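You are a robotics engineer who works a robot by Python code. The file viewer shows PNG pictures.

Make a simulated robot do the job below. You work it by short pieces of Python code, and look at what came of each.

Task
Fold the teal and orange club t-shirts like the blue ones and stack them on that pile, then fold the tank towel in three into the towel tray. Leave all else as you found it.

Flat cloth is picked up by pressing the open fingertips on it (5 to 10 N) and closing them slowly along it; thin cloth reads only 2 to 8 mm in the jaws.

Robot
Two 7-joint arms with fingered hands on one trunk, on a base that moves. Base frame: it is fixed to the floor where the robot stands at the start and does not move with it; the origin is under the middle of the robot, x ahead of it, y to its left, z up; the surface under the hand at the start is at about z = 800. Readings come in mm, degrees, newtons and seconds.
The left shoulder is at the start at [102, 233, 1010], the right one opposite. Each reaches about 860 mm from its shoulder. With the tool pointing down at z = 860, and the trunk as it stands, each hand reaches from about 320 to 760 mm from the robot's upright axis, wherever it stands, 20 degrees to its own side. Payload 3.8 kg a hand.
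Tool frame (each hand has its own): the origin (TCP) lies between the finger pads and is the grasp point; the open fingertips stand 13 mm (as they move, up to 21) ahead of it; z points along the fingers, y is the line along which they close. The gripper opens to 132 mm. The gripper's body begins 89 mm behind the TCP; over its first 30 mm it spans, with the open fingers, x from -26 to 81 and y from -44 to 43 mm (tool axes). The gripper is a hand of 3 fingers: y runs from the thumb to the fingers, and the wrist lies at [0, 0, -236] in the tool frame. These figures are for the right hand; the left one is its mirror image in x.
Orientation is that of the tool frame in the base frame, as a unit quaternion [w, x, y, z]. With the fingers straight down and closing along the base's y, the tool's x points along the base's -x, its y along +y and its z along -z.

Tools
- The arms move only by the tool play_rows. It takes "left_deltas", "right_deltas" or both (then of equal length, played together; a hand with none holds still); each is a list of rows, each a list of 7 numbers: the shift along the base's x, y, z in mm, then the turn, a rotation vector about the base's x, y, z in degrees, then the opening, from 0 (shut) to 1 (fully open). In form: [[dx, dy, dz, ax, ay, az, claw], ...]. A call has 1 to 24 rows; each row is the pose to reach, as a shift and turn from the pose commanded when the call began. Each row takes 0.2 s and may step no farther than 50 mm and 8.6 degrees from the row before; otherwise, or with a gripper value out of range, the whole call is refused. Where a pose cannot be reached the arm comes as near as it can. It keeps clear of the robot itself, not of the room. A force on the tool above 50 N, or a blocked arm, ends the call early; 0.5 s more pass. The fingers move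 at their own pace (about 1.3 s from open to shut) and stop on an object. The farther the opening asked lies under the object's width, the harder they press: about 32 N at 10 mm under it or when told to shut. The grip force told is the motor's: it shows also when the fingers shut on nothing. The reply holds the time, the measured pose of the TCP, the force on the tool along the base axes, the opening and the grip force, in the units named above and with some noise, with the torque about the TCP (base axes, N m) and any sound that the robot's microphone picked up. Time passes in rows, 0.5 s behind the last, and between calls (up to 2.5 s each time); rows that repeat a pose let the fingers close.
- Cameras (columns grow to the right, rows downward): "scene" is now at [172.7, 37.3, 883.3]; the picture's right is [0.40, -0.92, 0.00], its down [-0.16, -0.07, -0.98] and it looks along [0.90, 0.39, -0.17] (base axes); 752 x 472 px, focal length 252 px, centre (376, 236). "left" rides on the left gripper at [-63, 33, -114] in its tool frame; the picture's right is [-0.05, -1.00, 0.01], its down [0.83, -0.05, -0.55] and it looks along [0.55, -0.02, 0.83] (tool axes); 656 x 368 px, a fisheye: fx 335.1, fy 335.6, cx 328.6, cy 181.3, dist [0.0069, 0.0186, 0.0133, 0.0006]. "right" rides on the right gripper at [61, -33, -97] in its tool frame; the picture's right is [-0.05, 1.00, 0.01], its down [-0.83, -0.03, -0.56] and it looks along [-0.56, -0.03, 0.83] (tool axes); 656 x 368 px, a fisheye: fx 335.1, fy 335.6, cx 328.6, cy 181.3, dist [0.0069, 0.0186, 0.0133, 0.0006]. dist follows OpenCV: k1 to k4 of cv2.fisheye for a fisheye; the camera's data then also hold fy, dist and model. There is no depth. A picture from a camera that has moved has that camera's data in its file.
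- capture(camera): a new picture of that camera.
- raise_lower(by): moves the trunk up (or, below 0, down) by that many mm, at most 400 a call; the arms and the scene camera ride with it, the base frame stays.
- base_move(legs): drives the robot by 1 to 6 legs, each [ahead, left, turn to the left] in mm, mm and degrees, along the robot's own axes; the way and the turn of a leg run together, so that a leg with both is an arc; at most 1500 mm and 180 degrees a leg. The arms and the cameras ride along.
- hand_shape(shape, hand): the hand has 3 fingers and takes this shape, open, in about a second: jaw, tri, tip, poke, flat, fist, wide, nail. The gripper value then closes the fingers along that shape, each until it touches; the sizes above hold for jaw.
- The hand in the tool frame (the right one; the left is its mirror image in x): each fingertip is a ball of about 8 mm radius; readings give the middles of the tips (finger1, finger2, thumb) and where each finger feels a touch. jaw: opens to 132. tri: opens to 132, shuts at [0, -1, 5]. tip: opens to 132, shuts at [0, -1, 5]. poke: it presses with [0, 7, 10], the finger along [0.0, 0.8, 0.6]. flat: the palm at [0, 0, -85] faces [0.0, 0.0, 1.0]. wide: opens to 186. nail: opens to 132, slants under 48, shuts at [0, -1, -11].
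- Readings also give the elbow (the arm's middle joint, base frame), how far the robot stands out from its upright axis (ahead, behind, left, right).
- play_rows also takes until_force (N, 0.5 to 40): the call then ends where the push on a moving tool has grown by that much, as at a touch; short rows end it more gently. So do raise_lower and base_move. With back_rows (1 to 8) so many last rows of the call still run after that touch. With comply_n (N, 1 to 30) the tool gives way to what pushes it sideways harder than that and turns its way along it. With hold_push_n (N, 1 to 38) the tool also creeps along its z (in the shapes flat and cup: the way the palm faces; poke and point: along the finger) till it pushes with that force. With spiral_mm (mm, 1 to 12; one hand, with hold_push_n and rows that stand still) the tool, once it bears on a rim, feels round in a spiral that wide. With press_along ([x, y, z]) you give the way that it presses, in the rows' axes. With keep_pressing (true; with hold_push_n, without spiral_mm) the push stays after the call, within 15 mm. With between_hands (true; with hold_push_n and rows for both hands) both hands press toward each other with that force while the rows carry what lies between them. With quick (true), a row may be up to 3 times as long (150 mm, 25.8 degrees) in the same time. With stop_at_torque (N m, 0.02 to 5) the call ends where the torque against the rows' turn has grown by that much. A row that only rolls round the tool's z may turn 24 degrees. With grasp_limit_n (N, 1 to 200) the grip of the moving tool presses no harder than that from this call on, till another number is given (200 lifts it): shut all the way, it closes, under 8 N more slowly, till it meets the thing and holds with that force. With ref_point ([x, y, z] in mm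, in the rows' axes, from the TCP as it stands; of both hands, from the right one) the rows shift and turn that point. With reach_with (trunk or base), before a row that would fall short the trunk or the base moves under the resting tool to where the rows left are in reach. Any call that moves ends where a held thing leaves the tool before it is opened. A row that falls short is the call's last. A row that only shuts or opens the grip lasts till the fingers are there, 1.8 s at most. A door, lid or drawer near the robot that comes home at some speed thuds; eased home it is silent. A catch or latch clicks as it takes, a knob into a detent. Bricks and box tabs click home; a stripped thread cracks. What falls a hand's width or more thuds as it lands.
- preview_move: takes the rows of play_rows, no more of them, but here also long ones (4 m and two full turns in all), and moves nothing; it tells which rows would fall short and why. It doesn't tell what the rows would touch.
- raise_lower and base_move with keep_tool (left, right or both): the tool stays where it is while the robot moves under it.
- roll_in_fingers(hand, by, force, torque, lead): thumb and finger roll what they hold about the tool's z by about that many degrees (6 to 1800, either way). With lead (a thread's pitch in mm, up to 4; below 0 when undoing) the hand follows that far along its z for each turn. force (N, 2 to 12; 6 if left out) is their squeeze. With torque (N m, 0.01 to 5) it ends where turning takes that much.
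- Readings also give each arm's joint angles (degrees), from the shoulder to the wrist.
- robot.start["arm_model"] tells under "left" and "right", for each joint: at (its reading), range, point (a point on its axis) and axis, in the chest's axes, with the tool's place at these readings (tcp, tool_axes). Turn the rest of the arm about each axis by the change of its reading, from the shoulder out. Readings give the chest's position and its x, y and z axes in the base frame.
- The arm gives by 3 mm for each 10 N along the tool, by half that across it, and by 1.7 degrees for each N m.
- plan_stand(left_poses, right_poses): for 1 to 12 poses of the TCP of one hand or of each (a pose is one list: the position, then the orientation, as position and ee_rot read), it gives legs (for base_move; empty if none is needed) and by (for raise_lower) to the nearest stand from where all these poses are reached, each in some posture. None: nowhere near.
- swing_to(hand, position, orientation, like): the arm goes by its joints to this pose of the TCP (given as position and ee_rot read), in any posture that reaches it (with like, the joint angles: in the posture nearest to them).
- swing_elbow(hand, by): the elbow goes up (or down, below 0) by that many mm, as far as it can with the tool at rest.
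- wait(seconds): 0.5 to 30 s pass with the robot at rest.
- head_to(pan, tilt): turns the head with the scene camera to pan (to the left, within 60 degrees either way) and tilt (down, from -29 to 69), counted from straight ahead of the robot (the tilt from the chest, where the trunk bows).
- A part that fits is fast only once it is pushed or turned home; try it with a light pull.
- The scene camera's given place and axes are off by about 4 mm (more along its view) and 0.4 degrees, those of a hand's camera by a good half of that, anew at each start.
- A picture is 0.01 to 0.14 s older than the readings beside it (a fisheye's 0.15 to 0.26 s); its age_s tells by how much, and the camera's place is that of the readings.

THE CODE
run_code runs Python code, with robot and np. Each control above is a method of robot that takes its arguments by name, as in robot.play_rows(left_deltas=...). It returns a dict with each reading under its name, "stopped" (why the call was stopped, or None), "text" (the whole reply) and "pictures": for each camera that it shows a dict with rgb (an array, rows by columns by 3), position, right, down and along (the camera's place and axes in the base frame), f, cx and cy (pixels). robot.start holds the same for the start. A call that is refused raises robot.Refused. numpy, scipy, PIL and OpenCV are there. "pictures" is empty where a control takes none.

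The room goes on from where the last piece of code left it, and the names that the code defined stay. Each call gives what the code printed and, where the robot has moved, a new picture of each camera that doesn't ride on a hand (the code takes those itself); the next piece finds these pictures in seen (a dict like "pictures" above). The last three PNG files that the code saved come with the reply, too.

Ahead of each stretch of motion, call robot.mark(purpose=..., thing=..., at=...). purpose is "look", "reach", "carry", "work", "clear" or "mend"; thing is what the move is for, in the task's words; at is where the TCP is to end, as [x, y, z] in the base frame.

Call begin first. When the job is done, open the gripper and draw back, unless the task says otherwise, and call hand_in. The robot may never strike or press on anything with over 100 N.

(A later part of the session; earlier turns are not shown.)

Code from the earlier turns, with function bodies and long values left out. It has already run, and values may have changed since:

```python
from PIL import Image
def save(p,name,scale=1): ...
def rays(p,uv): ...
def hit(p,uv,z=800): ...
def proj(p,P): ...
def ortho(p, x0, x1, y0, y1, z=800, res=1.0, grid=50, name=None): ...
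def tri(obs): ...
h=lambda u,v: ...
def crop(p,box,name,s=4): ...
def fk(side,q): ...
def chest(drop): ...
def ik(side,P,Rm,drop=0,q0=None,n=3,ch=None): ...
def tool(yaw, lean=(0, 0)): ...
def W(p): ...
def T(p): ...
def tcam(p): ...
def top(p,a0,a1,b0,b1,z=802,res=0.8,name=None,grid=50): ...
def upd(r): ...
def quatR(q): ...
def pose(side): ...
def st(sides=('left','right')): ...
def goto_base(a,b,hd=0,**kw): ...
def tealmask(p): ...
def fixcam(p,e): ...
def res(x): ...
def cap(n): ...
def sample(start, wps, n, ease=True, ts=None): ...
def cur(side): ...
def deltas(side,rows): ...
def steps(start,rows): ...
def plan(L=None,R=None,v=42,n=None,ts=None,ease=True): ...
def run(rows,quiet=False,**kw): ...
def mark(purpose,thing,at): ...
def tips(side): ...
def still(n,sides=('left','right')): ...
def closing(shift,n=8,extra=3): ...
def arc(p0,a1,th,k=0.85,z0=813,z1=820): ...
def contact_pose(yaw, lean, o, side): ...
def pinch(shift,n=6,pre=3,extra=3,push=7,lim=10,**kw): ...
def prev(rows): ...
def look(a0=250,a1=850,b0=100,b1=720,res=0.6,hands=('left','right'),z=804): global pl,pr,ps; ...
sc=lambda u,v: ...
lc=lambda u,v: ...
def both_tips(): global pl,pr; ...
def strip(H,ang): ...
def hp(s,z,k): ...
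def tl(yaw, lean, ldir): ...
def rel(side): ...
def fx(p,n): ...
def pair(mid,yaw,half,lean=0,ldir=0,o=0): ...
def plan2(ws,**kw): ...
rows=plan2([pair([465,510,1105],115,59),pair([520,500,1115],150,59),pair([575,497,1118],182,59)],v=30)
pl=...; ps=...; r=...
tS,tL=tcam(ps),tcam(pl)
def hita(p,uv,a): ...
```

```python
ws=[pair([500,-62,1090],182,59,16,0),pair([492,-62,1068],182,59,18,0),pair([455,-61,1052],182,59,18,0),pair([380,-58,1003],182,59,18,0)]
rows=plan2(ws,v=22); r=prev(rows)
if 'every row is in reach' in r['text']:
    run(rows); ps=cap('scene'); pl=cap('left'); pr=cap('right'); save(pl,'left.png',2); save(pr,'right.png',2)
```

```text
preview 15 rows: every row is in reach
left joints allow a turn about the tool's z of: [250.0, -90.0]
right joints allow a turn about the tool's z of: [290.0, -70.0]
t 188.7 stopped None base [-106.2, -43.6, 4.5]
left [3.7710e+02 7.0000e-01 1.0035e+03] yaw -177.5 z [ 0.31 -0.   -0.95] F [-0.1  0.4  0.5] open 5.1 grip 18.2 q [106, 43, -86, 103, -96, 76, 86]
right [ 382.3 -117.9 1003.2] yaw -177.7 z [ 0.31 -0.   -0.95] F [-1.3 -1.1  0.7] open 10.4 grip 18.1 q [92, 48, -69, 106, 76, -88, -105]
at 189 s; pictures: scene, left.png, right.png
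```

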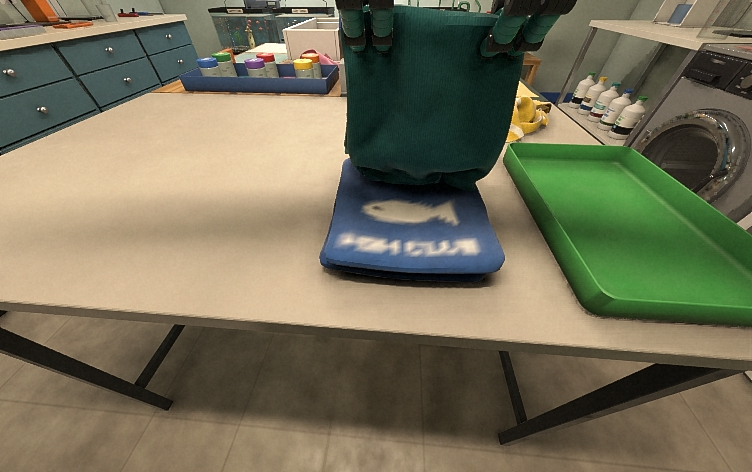

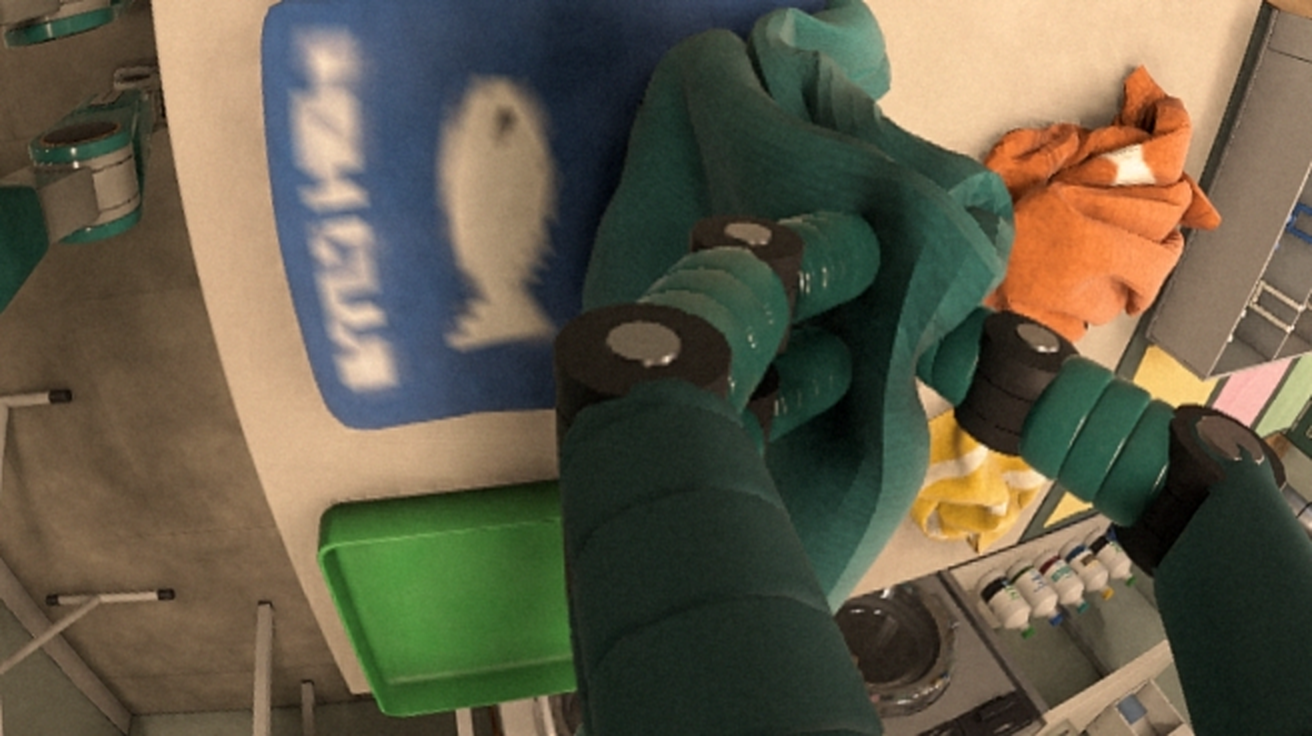

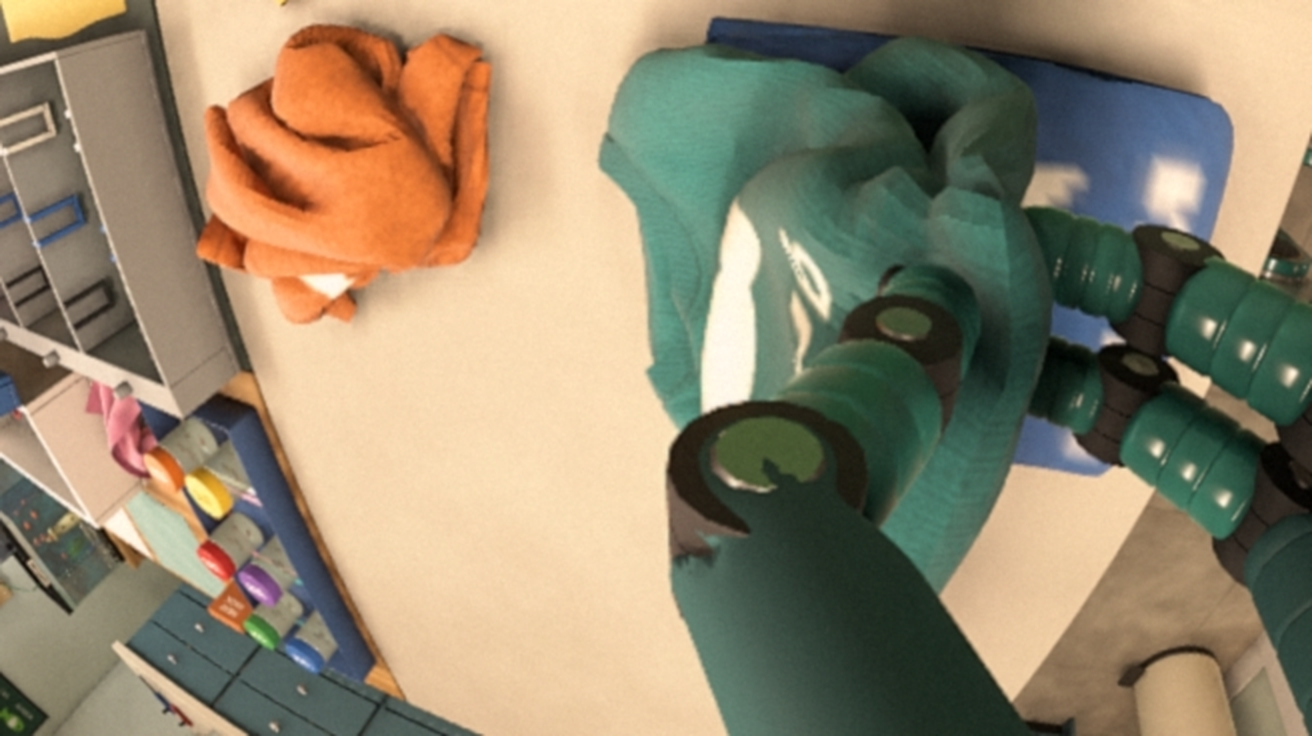

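```python
tS,tL,tR=tcam(ps),tcam(pl),tcam(pr)
crop(ps,(310,100,530,240),'a.png',6)
print(hit(tS,[(352,166),(380,181),(440,184),(472,188),(490,172)],832).round(0))
print(hit(tR,[h(600,155),h(648,372),h(630,70),h(712,20)],832).round(0))
```

```text
[[ 445.   39.  832.]
 [ 406.   -8.  832.]
 [ 405.  -95.  832.]
 [ 399. -139.  832.]
 [ 445. -174.  832.]]
[[ 522.  -86.  832.]
 [ 499.   29.  832.]
 [ 506. -126.  832.]
 [ 471. -149.  832.]]
at 189 s; pictures: a.png
```

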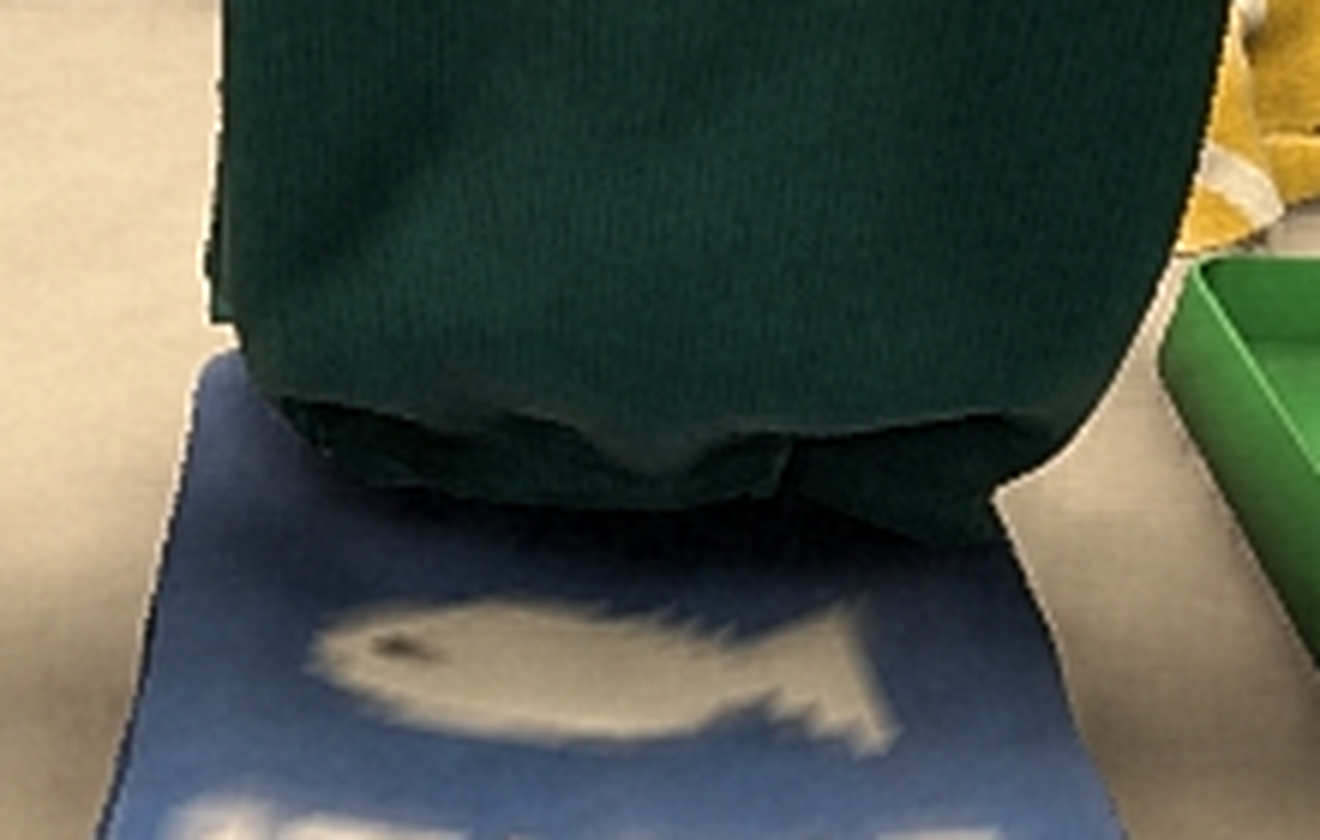

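```python
st()
ps=cap('scene'); pl=cap('left'); pr=cap('right')
save(ps,'scene.png',2); save(pl,'left.png',2); save(pr,'right.png',2)
```

```text
t 188.7 stopped None base [-106.2, -43.6, 4.5]
left [3.7710e+02 7.0000e-01 1.0035e+03] yaw -177.5 z [ 0.31 -0.   -0.95] F [-0.1  0.4  0.5] open 5.1 grip 18.2 q [106, 43, -86, 103, -96, 76, 86]
right [ 382.3 -117.9 1003.2] yaw -177.7 z [ 0.31 -0.   -0.95] F [-1.3 -1.1  0.7] open 10.4 grip 18.1 q [92, 48, -69, 106, 76, -88, -105]
at 189 s; pictures: scene.png, left.png, right.png
```

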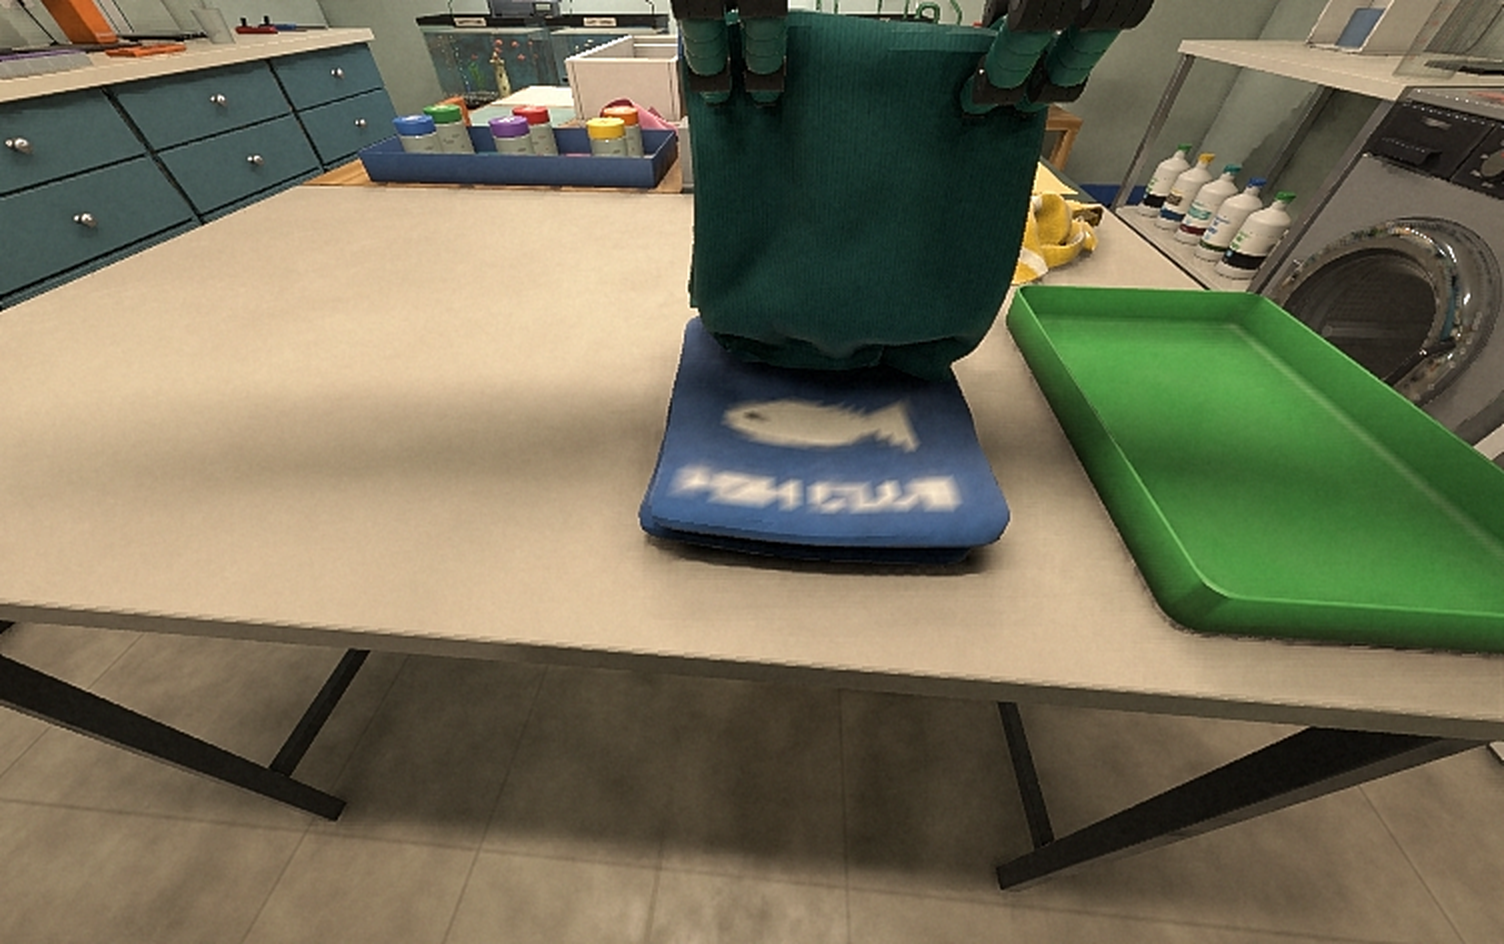

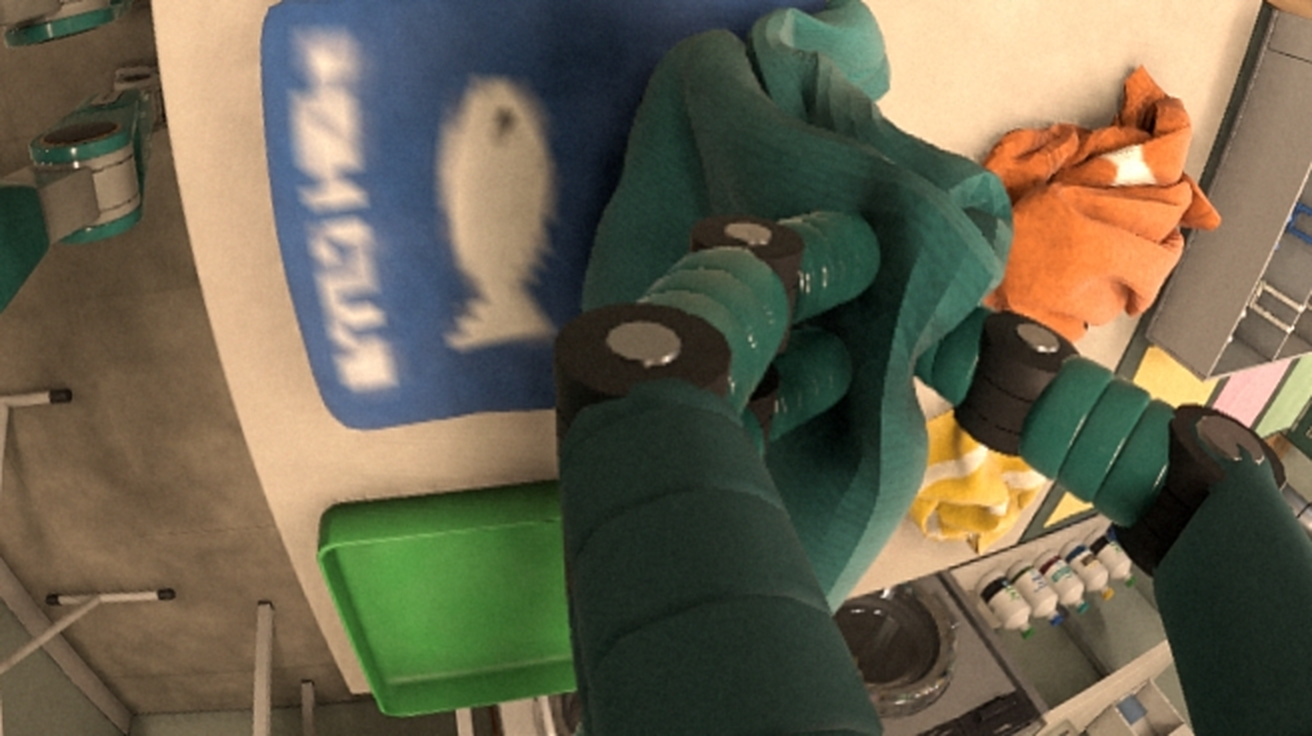

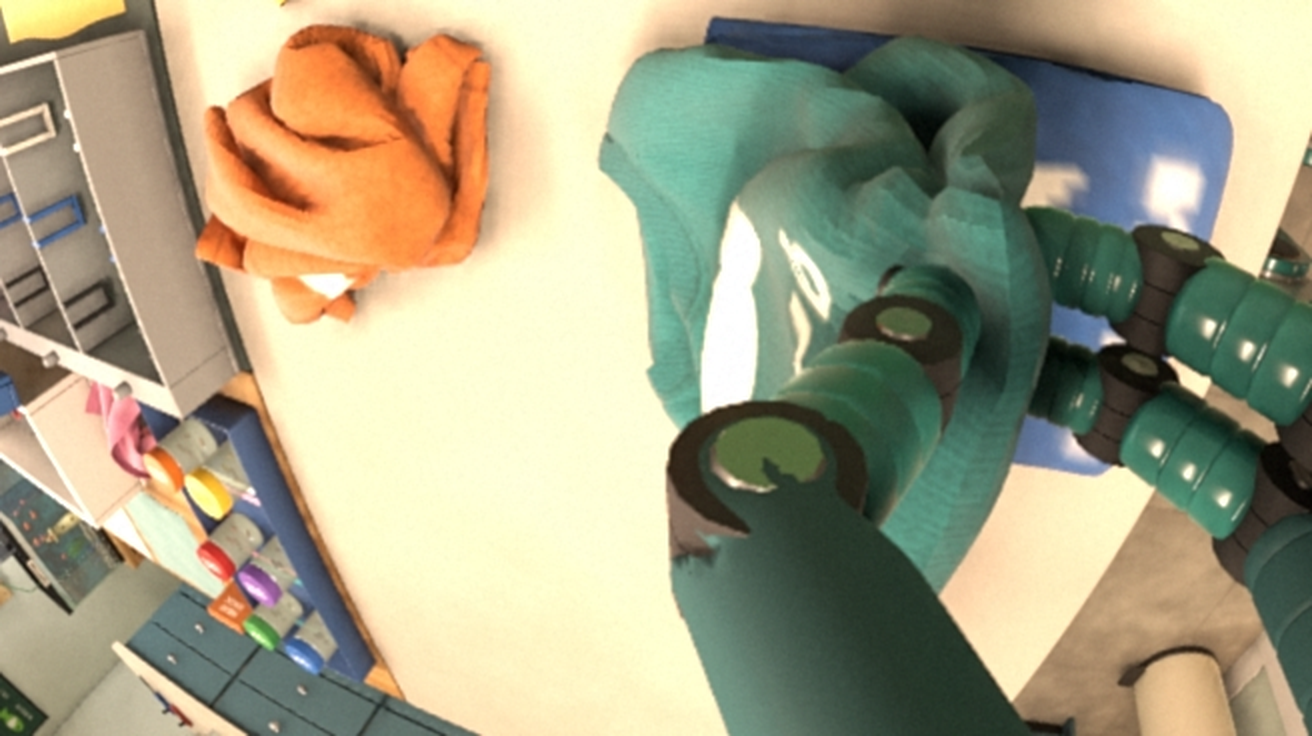

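```python
crop(ps,(320,120,530,220),'a.png',6)
for uv in [(700,320),(740,362),(800,368),(880,372),(950,378),(980,345),(860,342)]:
    print(uv, np.round(hit(ps,(uv[0]/2,uv[1]/2),831)))
print(tcam(ps)['position'])
```

```text
(700, 320) [[461.  84. 831.]]
(740, 362) [[405.  40. 831.]]
(800, 368) [[404.  -4. 831.]]
(880, 372) [[408. -61. 831.]]
(950, 378) [[ 409. -110.  831.]]
(980, 345) [[ 458. -137.  831.]]
(860, 342) [[447. -46. 831.]]
[  89.17745069  -28.64253378 1036.53984093]
at 189 s; pictures: a.png
```

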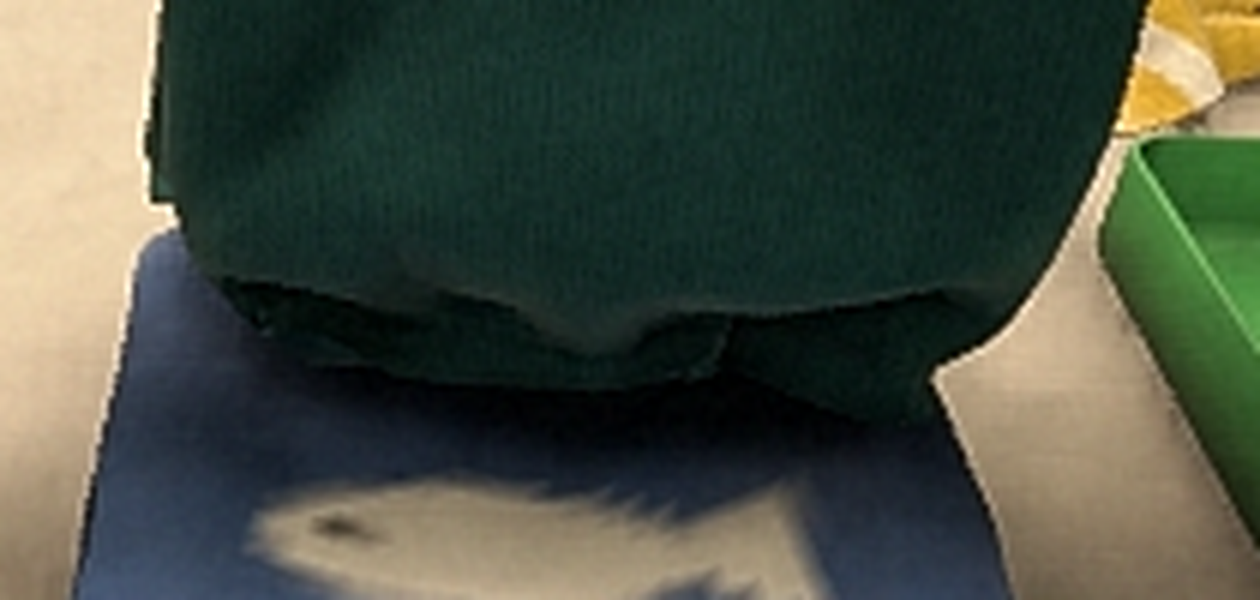

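```python
mark('carry','teal t-shirt',[280,-53,868])
rows=plan2([pair([330,-56,962],182,59,18,0),pair([296,-54,912],182,59,18,0),pair([280,-53,872],182,59,18,0)],v=20)
print(len(rows['left']), prev(rows))
```

```text
preview 11 rows: every row is in reach
11 {'stopped': None, 'text': 'every row is in reach\nleft fingertips at the last pose, as now bent (base frame): [[269.0, 40.0, 864.0], [272.0, 16.0, 864.0], [289.0, 30.0, 871.0]]\nright fingertips at the last pose, as now bent (base frame): [[283.0, -101.0, 865.0], [281.0, -77.0, 865.0], [300.0, -87.0, 873.0]]', 'every row is in reach': '', 'left fingertips at the last pose, as now bent (base frame)': [[269.0, 40.0, 864.0], [272.0, 16.0, 864.0], [289.0, 30.0, 871.0]], 'right fingertips at the last pose, as now bent (base frame)': [[283.0, -101.0, 865.0], [281.0, -77.0, 865.0], [300.0, -87.0, 873.0]], 'pictures': {}}
at 189 s; pictures: scene
```

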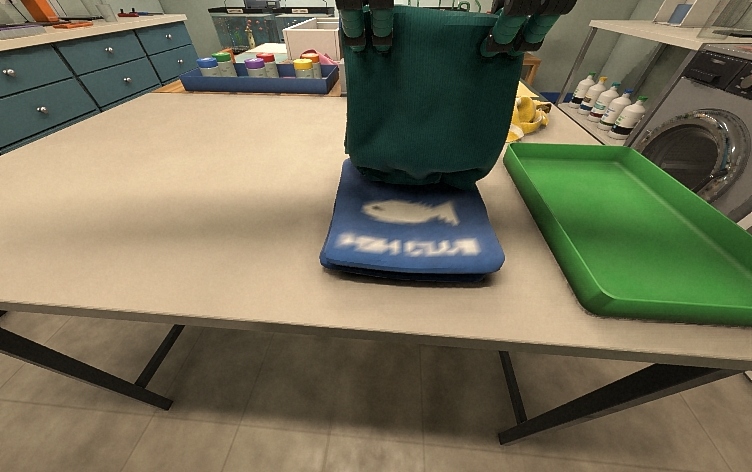

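```python
run(rows)
ps=cap('scene'); pl=cap('left'); pr=cap('right')
save(ps,'scene.png',2); save(pl,'left.png',2); save(pr,'right.png',2)
```

```text
left joints allow a turn about the tool's z of: [330.0, -90.0]
right joints allow a turn about the tool's z of: [280.0, -140.0]
t 191.6 stopped None base [-106.2, -43.6, 4.5]
left [279.2   5.1 871.6] yaw -178.4 z [ 0.31  0.   -0.95] F [0.1 0.2 1.8] open 5.3 grip 18.0 q [96, 39, -96, 120, -116, 73, 109]
right [ 281.7 -111.5  871.5] yaw -178.0 z [ 0.31  0.01 -0.95] F [-1.  -0.9  1.5] open 10.4 grip 18.3 q [78, 45, -80, 124, 57, -85, -85]
at 192 s; pictures: scene, scene.png, left.png, right.png
```

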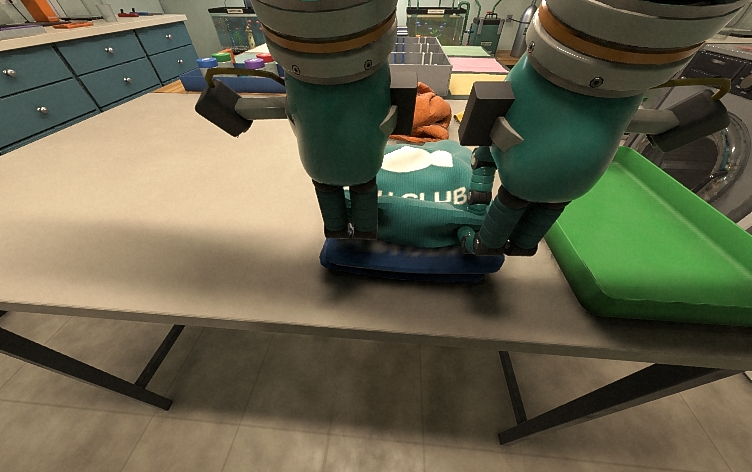

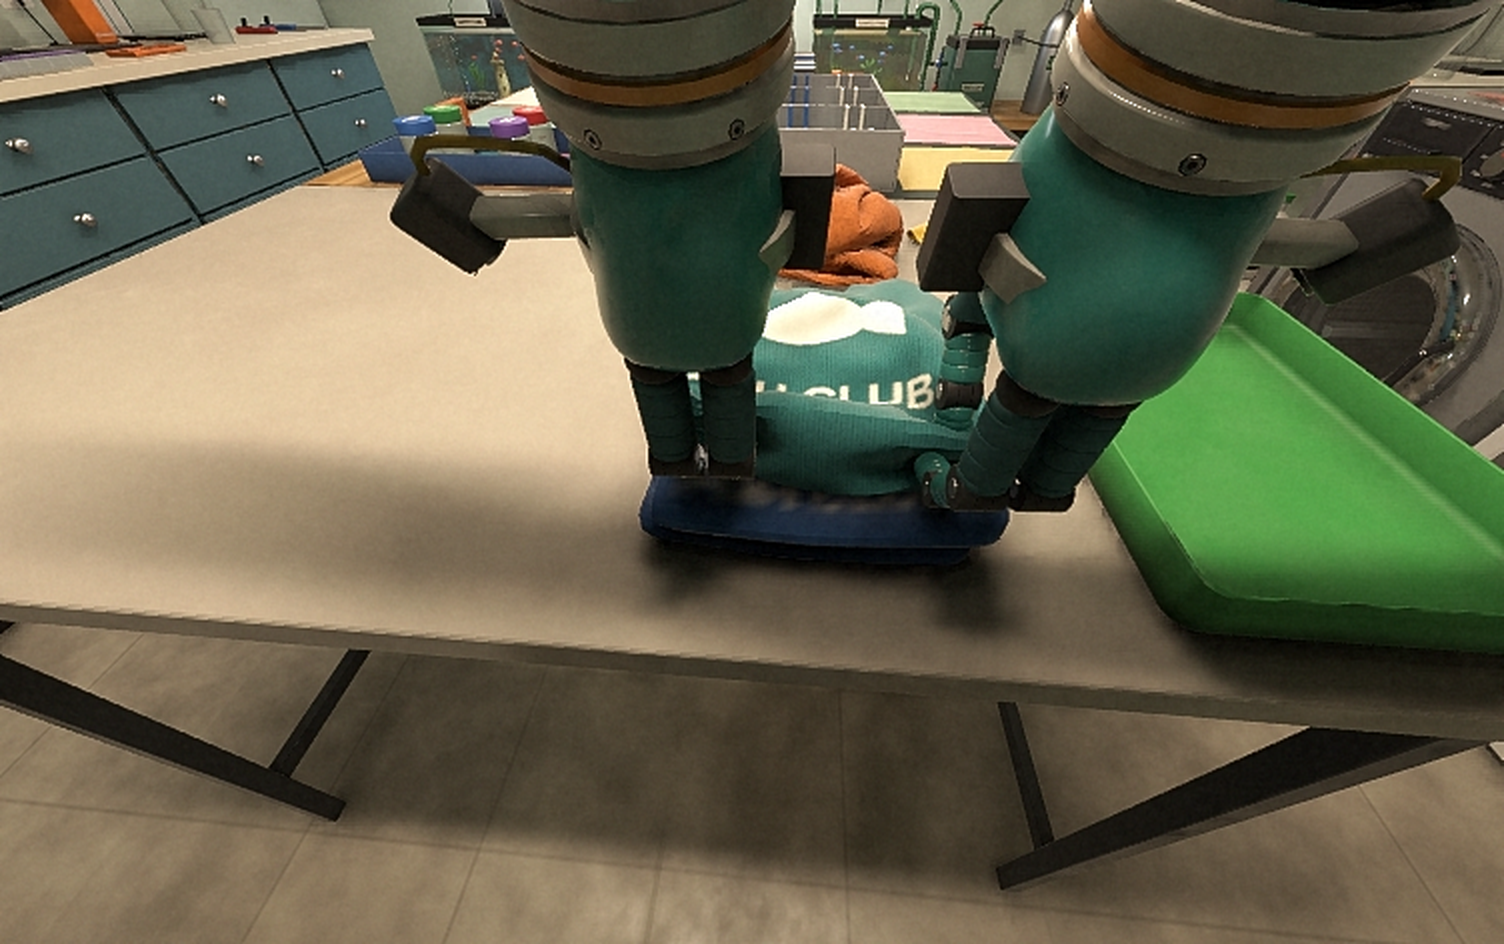

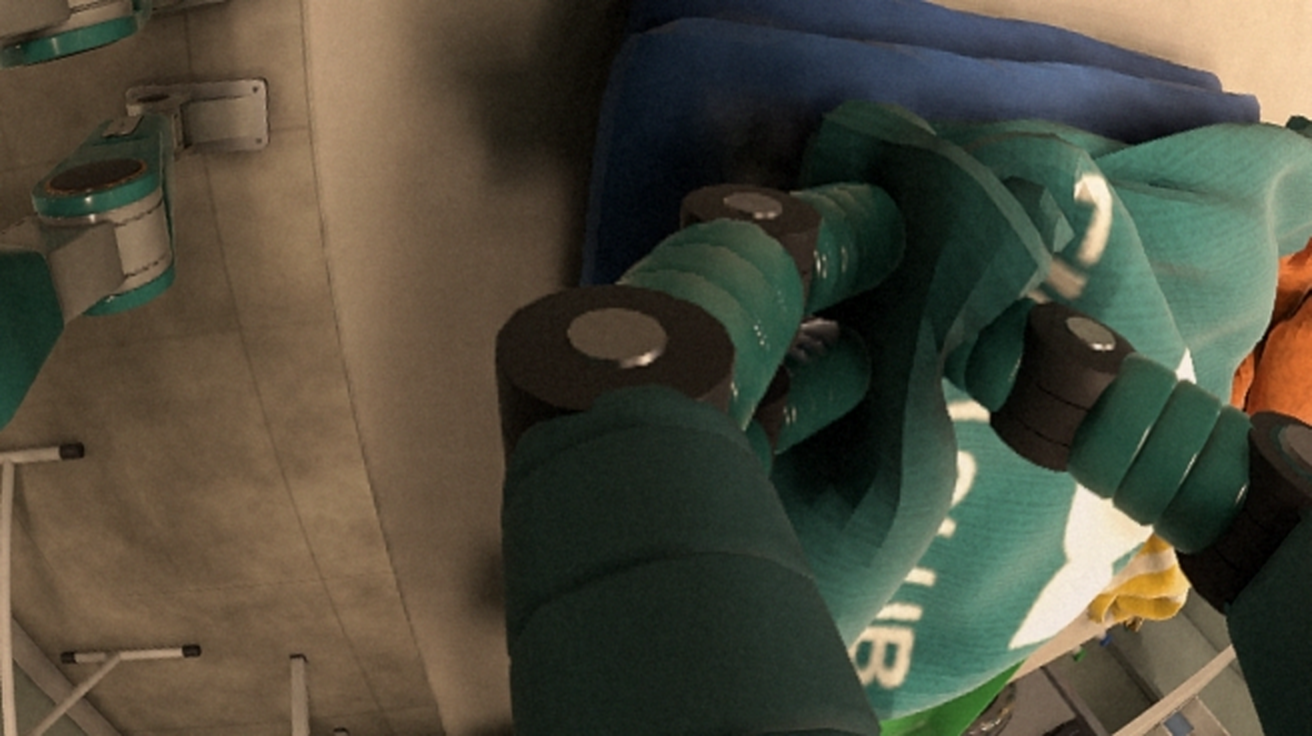

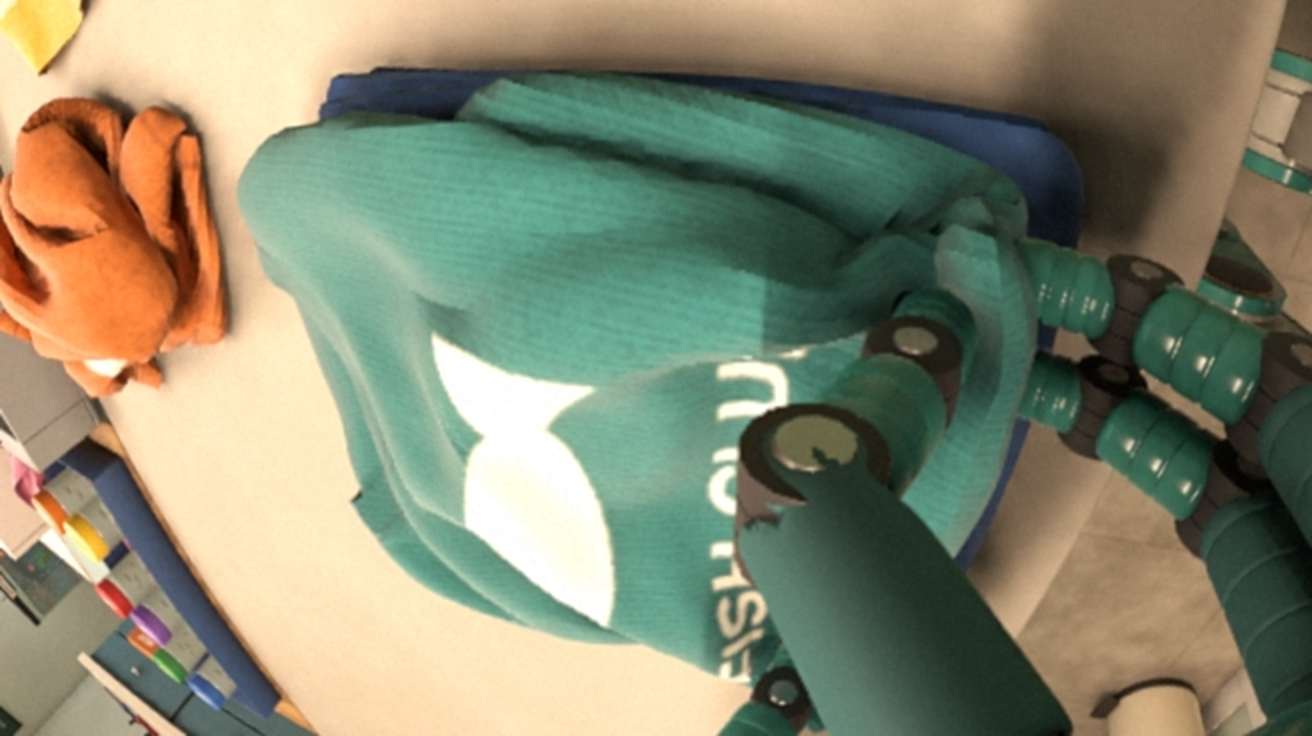

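```python
print(tri([(pr,h(352,496)),(pl,h(1293,120))]))
for uv in [(262,262),(240,180),(352,496),(470,90),(325,100),(1075,150)]:
    print(uv,[np.round(hit(pr,h(*uv),z)[0]) for z in (831,850)])
for uv in [(1293,120),(1255,98),(850,105),(620,50),(1000,120)]:
    print(uv,[np.round(hit(pl,h(*uv),z)[0]) for z in (831,850)])
Image.fromarray(np.hstack([top(pl,200,600,-200,120,z=840,res=0.5),top(pr,200,600,-200,120,z=840,res=0.5)])).save('a.png')
```

```text
(array([520.7,  98.4, 824.5]), [4.5, 4.5])
(262, 262) [array([537., -34., 831.]), array([511., -48., 850.])]
(240, 180) [array([540., -69., 831.]), array([513., -79., 850.])]
(352, 496) [array([519.,  96., 831.]), array([495.,  66., 850.])]
(470, 90) [array([ 426., -111.,  831.]), array([ 414., -116.,  850.])]
(325, 100) [array([ 485., -104.,  831.]), array([ 465., -110.,  850.])]
(1075, 150) [array([ 269., -124.,  831.]), array([ 275., -128.,  850.])]
(1293, 120) [array([492.,  95., 831.]), array([442.,  90., 850.])]
(1255, 98) [array([451.,  93., 831.]), array([409.,  89., 850.])]
(850, 105) [array([288.,  54., 831.]), array([274.,  57., 850.])]
(620, 50) [array([242.,  57., 831.]), array([236.,  59., 850.])]
(1000, 120) [array([330.,  58., 831.]), array([308.,  60., 850.])]
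at 192 s; pictures: a.png
```

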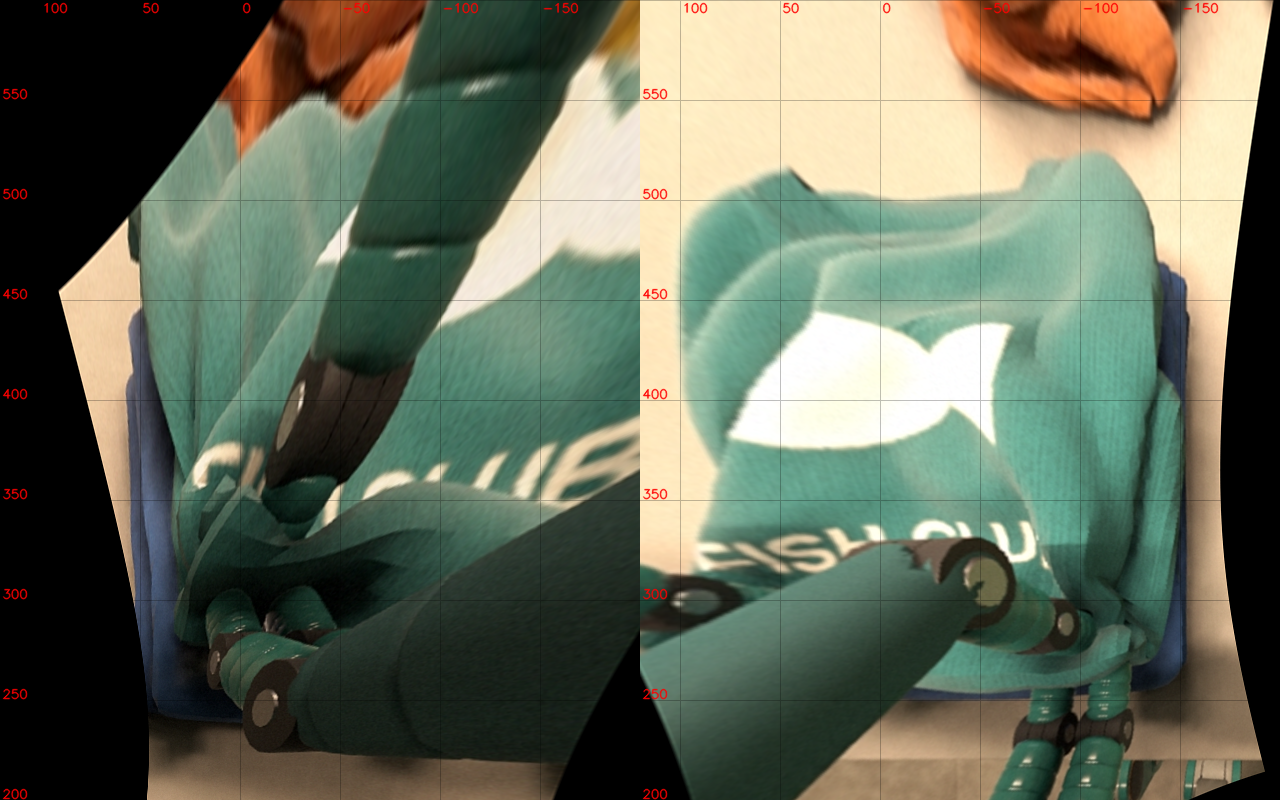

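```python
mark('carry','teal t-shirt',[270,-52,864])
rows=plan2([pair([270,-52,864],182,59,16,0)],n=3)
print(prev(rows)['text'][:60]); run(rows,quiet=True)
mark('clear','teal t-shirt',[260,-52,950])
rows=plan2([pair([256,-52,864],182,59,13,0,30),pair([240,-52,866],182,59,9,0,44),pair([232,-52,880],182,60,5,0,46),pair([245,-52,950],182,66,5,0,46)],n=12,ts=[0.3,0.55,0.72,1],ease=False)
r=prev(rows); print(r['text'][:300])
for rw in rows['left']: print(np.round(rw[0]),round(rw[2]))
```

```text
preview 3 rows: every row is in reach
every row is in reach
left fingertips at the last pose, as n
left joints allow a turn about the tool's z of: [330.0, -90.0]
right joints allow a turn about the tool's z of: [280.0, -130.0]
preview 12 rows: every row is in reach
every row is in reach
left fingertips at the last pose, as now bent (base frame): [[230.0, 45.0, 943.0], [233.0, 21.0, 944.0], [252.0, 36.0, 946.0]]
right fingertips at the last pose, as now bent (base frame): [[247.0, -110.0, 944.0], [245.0, -86.0, 944.0], [266.0, -96.0, 948.0]]
[265.   7. 864.] 8
[261.   7. 864.] 17
[257.   7. 864.] 25
[252.   7. 864.] 32
[247.   7. 864.] 37
[241.   7. 865.] 41
[236.   7. 867.] 44
[231.   8. 874.] 45
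[230.   8. 884.] 46
[232.  10. 900.] 46
[236.  12. 923.] 46
[243.  14. 950.] 46
at 193 s; pictures: scene
```

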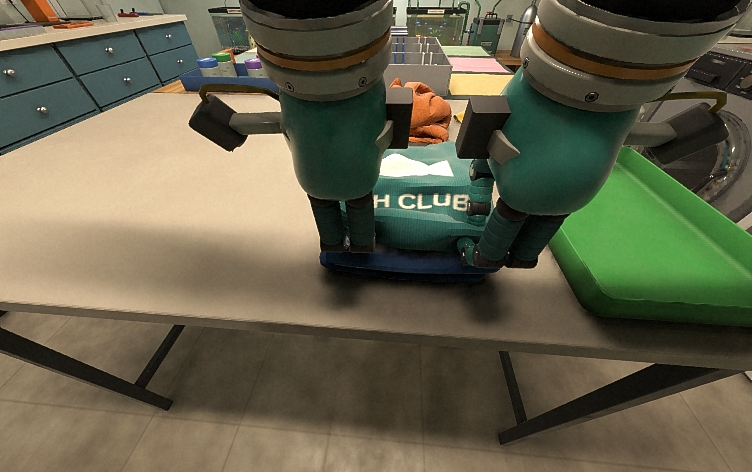

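```python
run(rows)
ps=cap('scene'); pl=cap('left'); pr=cap('right')
save(ps,'scene.png',2)
Image.fromarray(np.hstack([top(pl,200,600,-200,120,z=845,res=0.5),top(pr,200,600,-200,120,z=845,res=0.5)])).save('a.png'); save(pr,'right.png',2)
```

```text
left joints allow a turn about the tool's z of: [270.0, -70.0]
right joints allow a turn about the tool's z of: [260.0, -80.0]
t 195.8 stopped None base [-106.2, -43.6, 4.5]
left [242.1  14.5 949.5] yaw -177.9 z [ 0.08 -0.   -1.  ] F [0.2 0.4 0.3] open 45.8 grip 0.0 q [102, 46, -87, 122, -90, 76, 98]
right [ 246.3 -118.4  948.7] yaw -177.8 z [ 0.08 -0.   -1.  ] F [-0.6 -1.1  0.8] open 44.8 grip 0.1 q [86, 49, -70, 124, 84, -90, -90]
at 196 s; pictures: scene, scene.png, a.png, right.png
```

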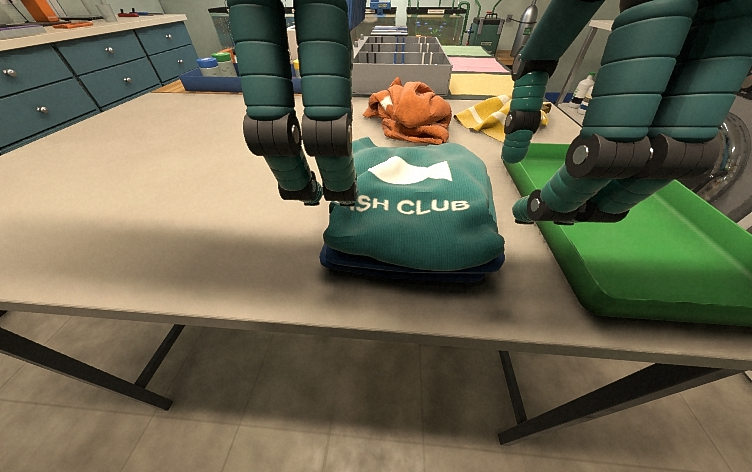

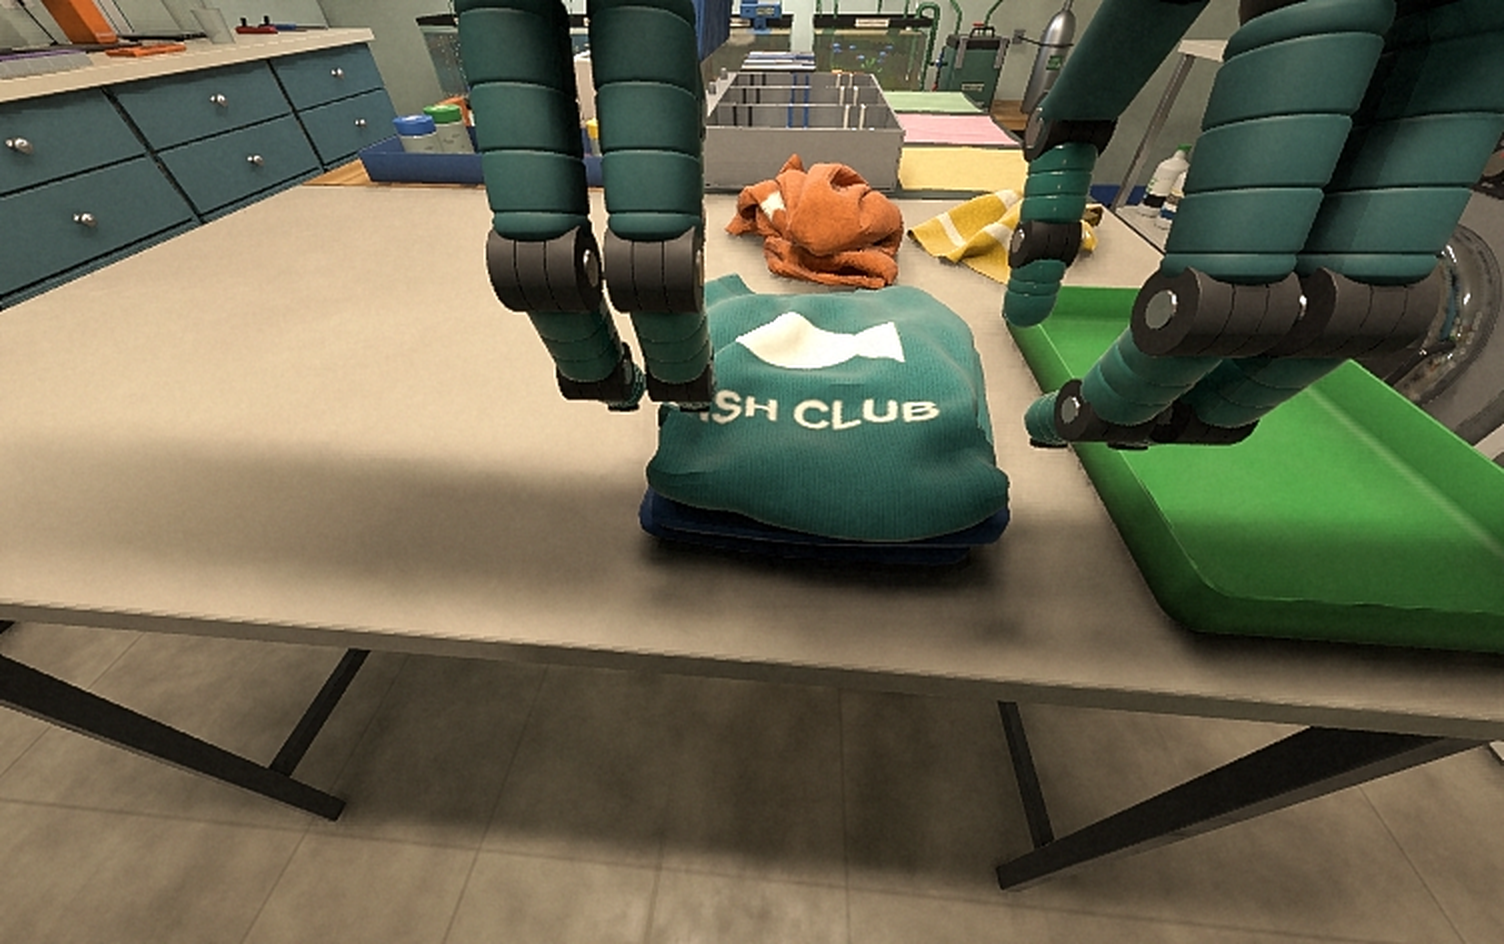

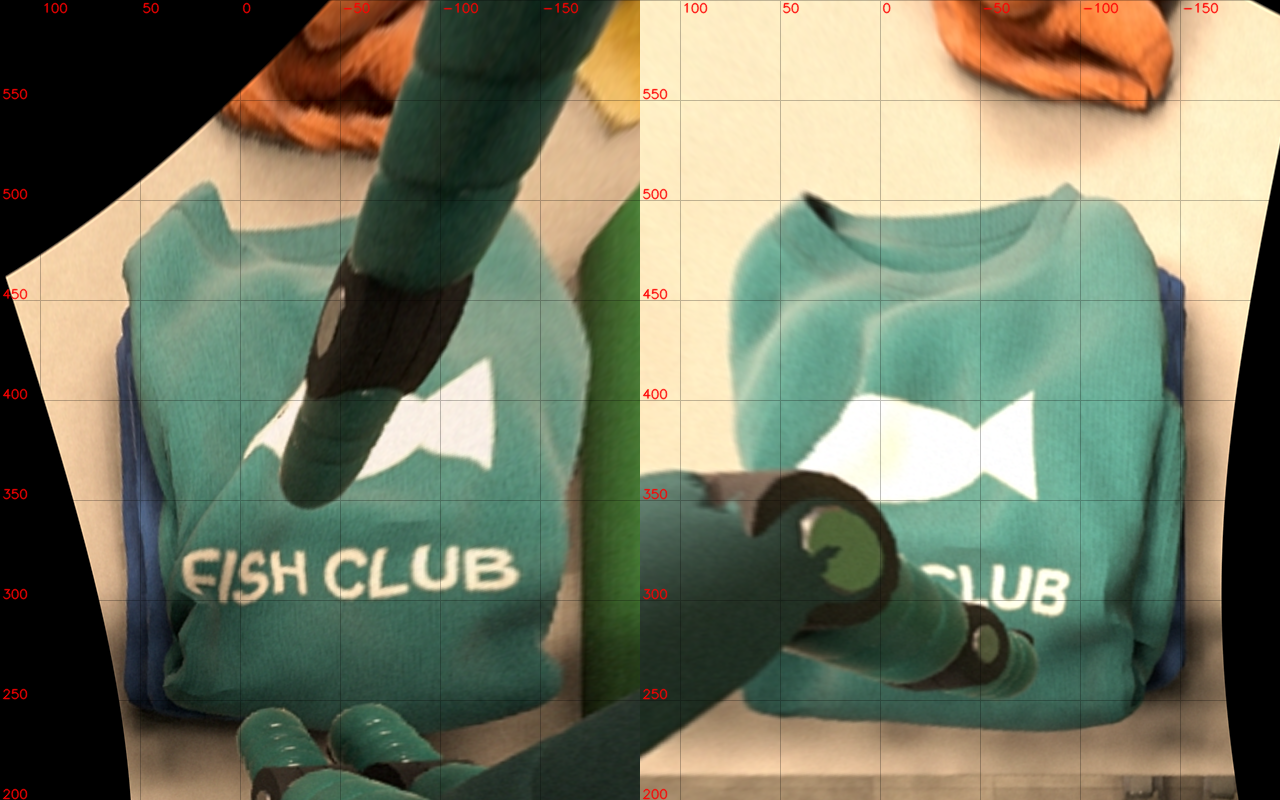

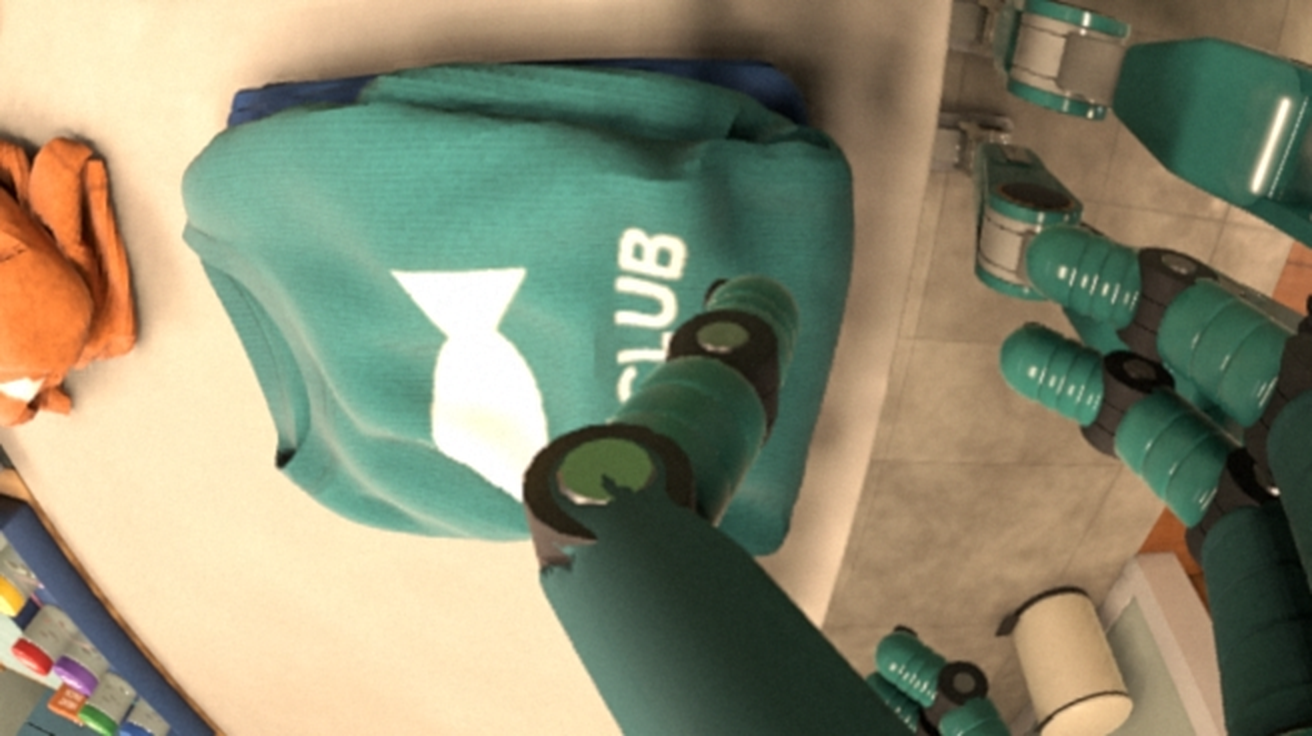

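```python
print('tail',tri([(tcam(pr),h(392,270)),(tcam(ps),h(896,322))]))
print('tail2',tri([(tcam(pr),h(527,268)),(tcam(ps),h(905,363))]))
print('neckL',tri([(tcam(pr),h(279,466)),(tcam(ps),h(737,274))]))
crop(ps,(350,65,470,155),'a.png',9); save(pl,'left.png',2)
```

```text
tail (array([384. , -93.8, 879.6]), [0.1, 0.1])
tail2 (array([339. , -94.1, 878.5]), [0.6, 0.6])
neckL (array([481.3,  16.7, 864. ]), [0.1, 0.1])
at 196 s; pictures: a.png, left.png
```

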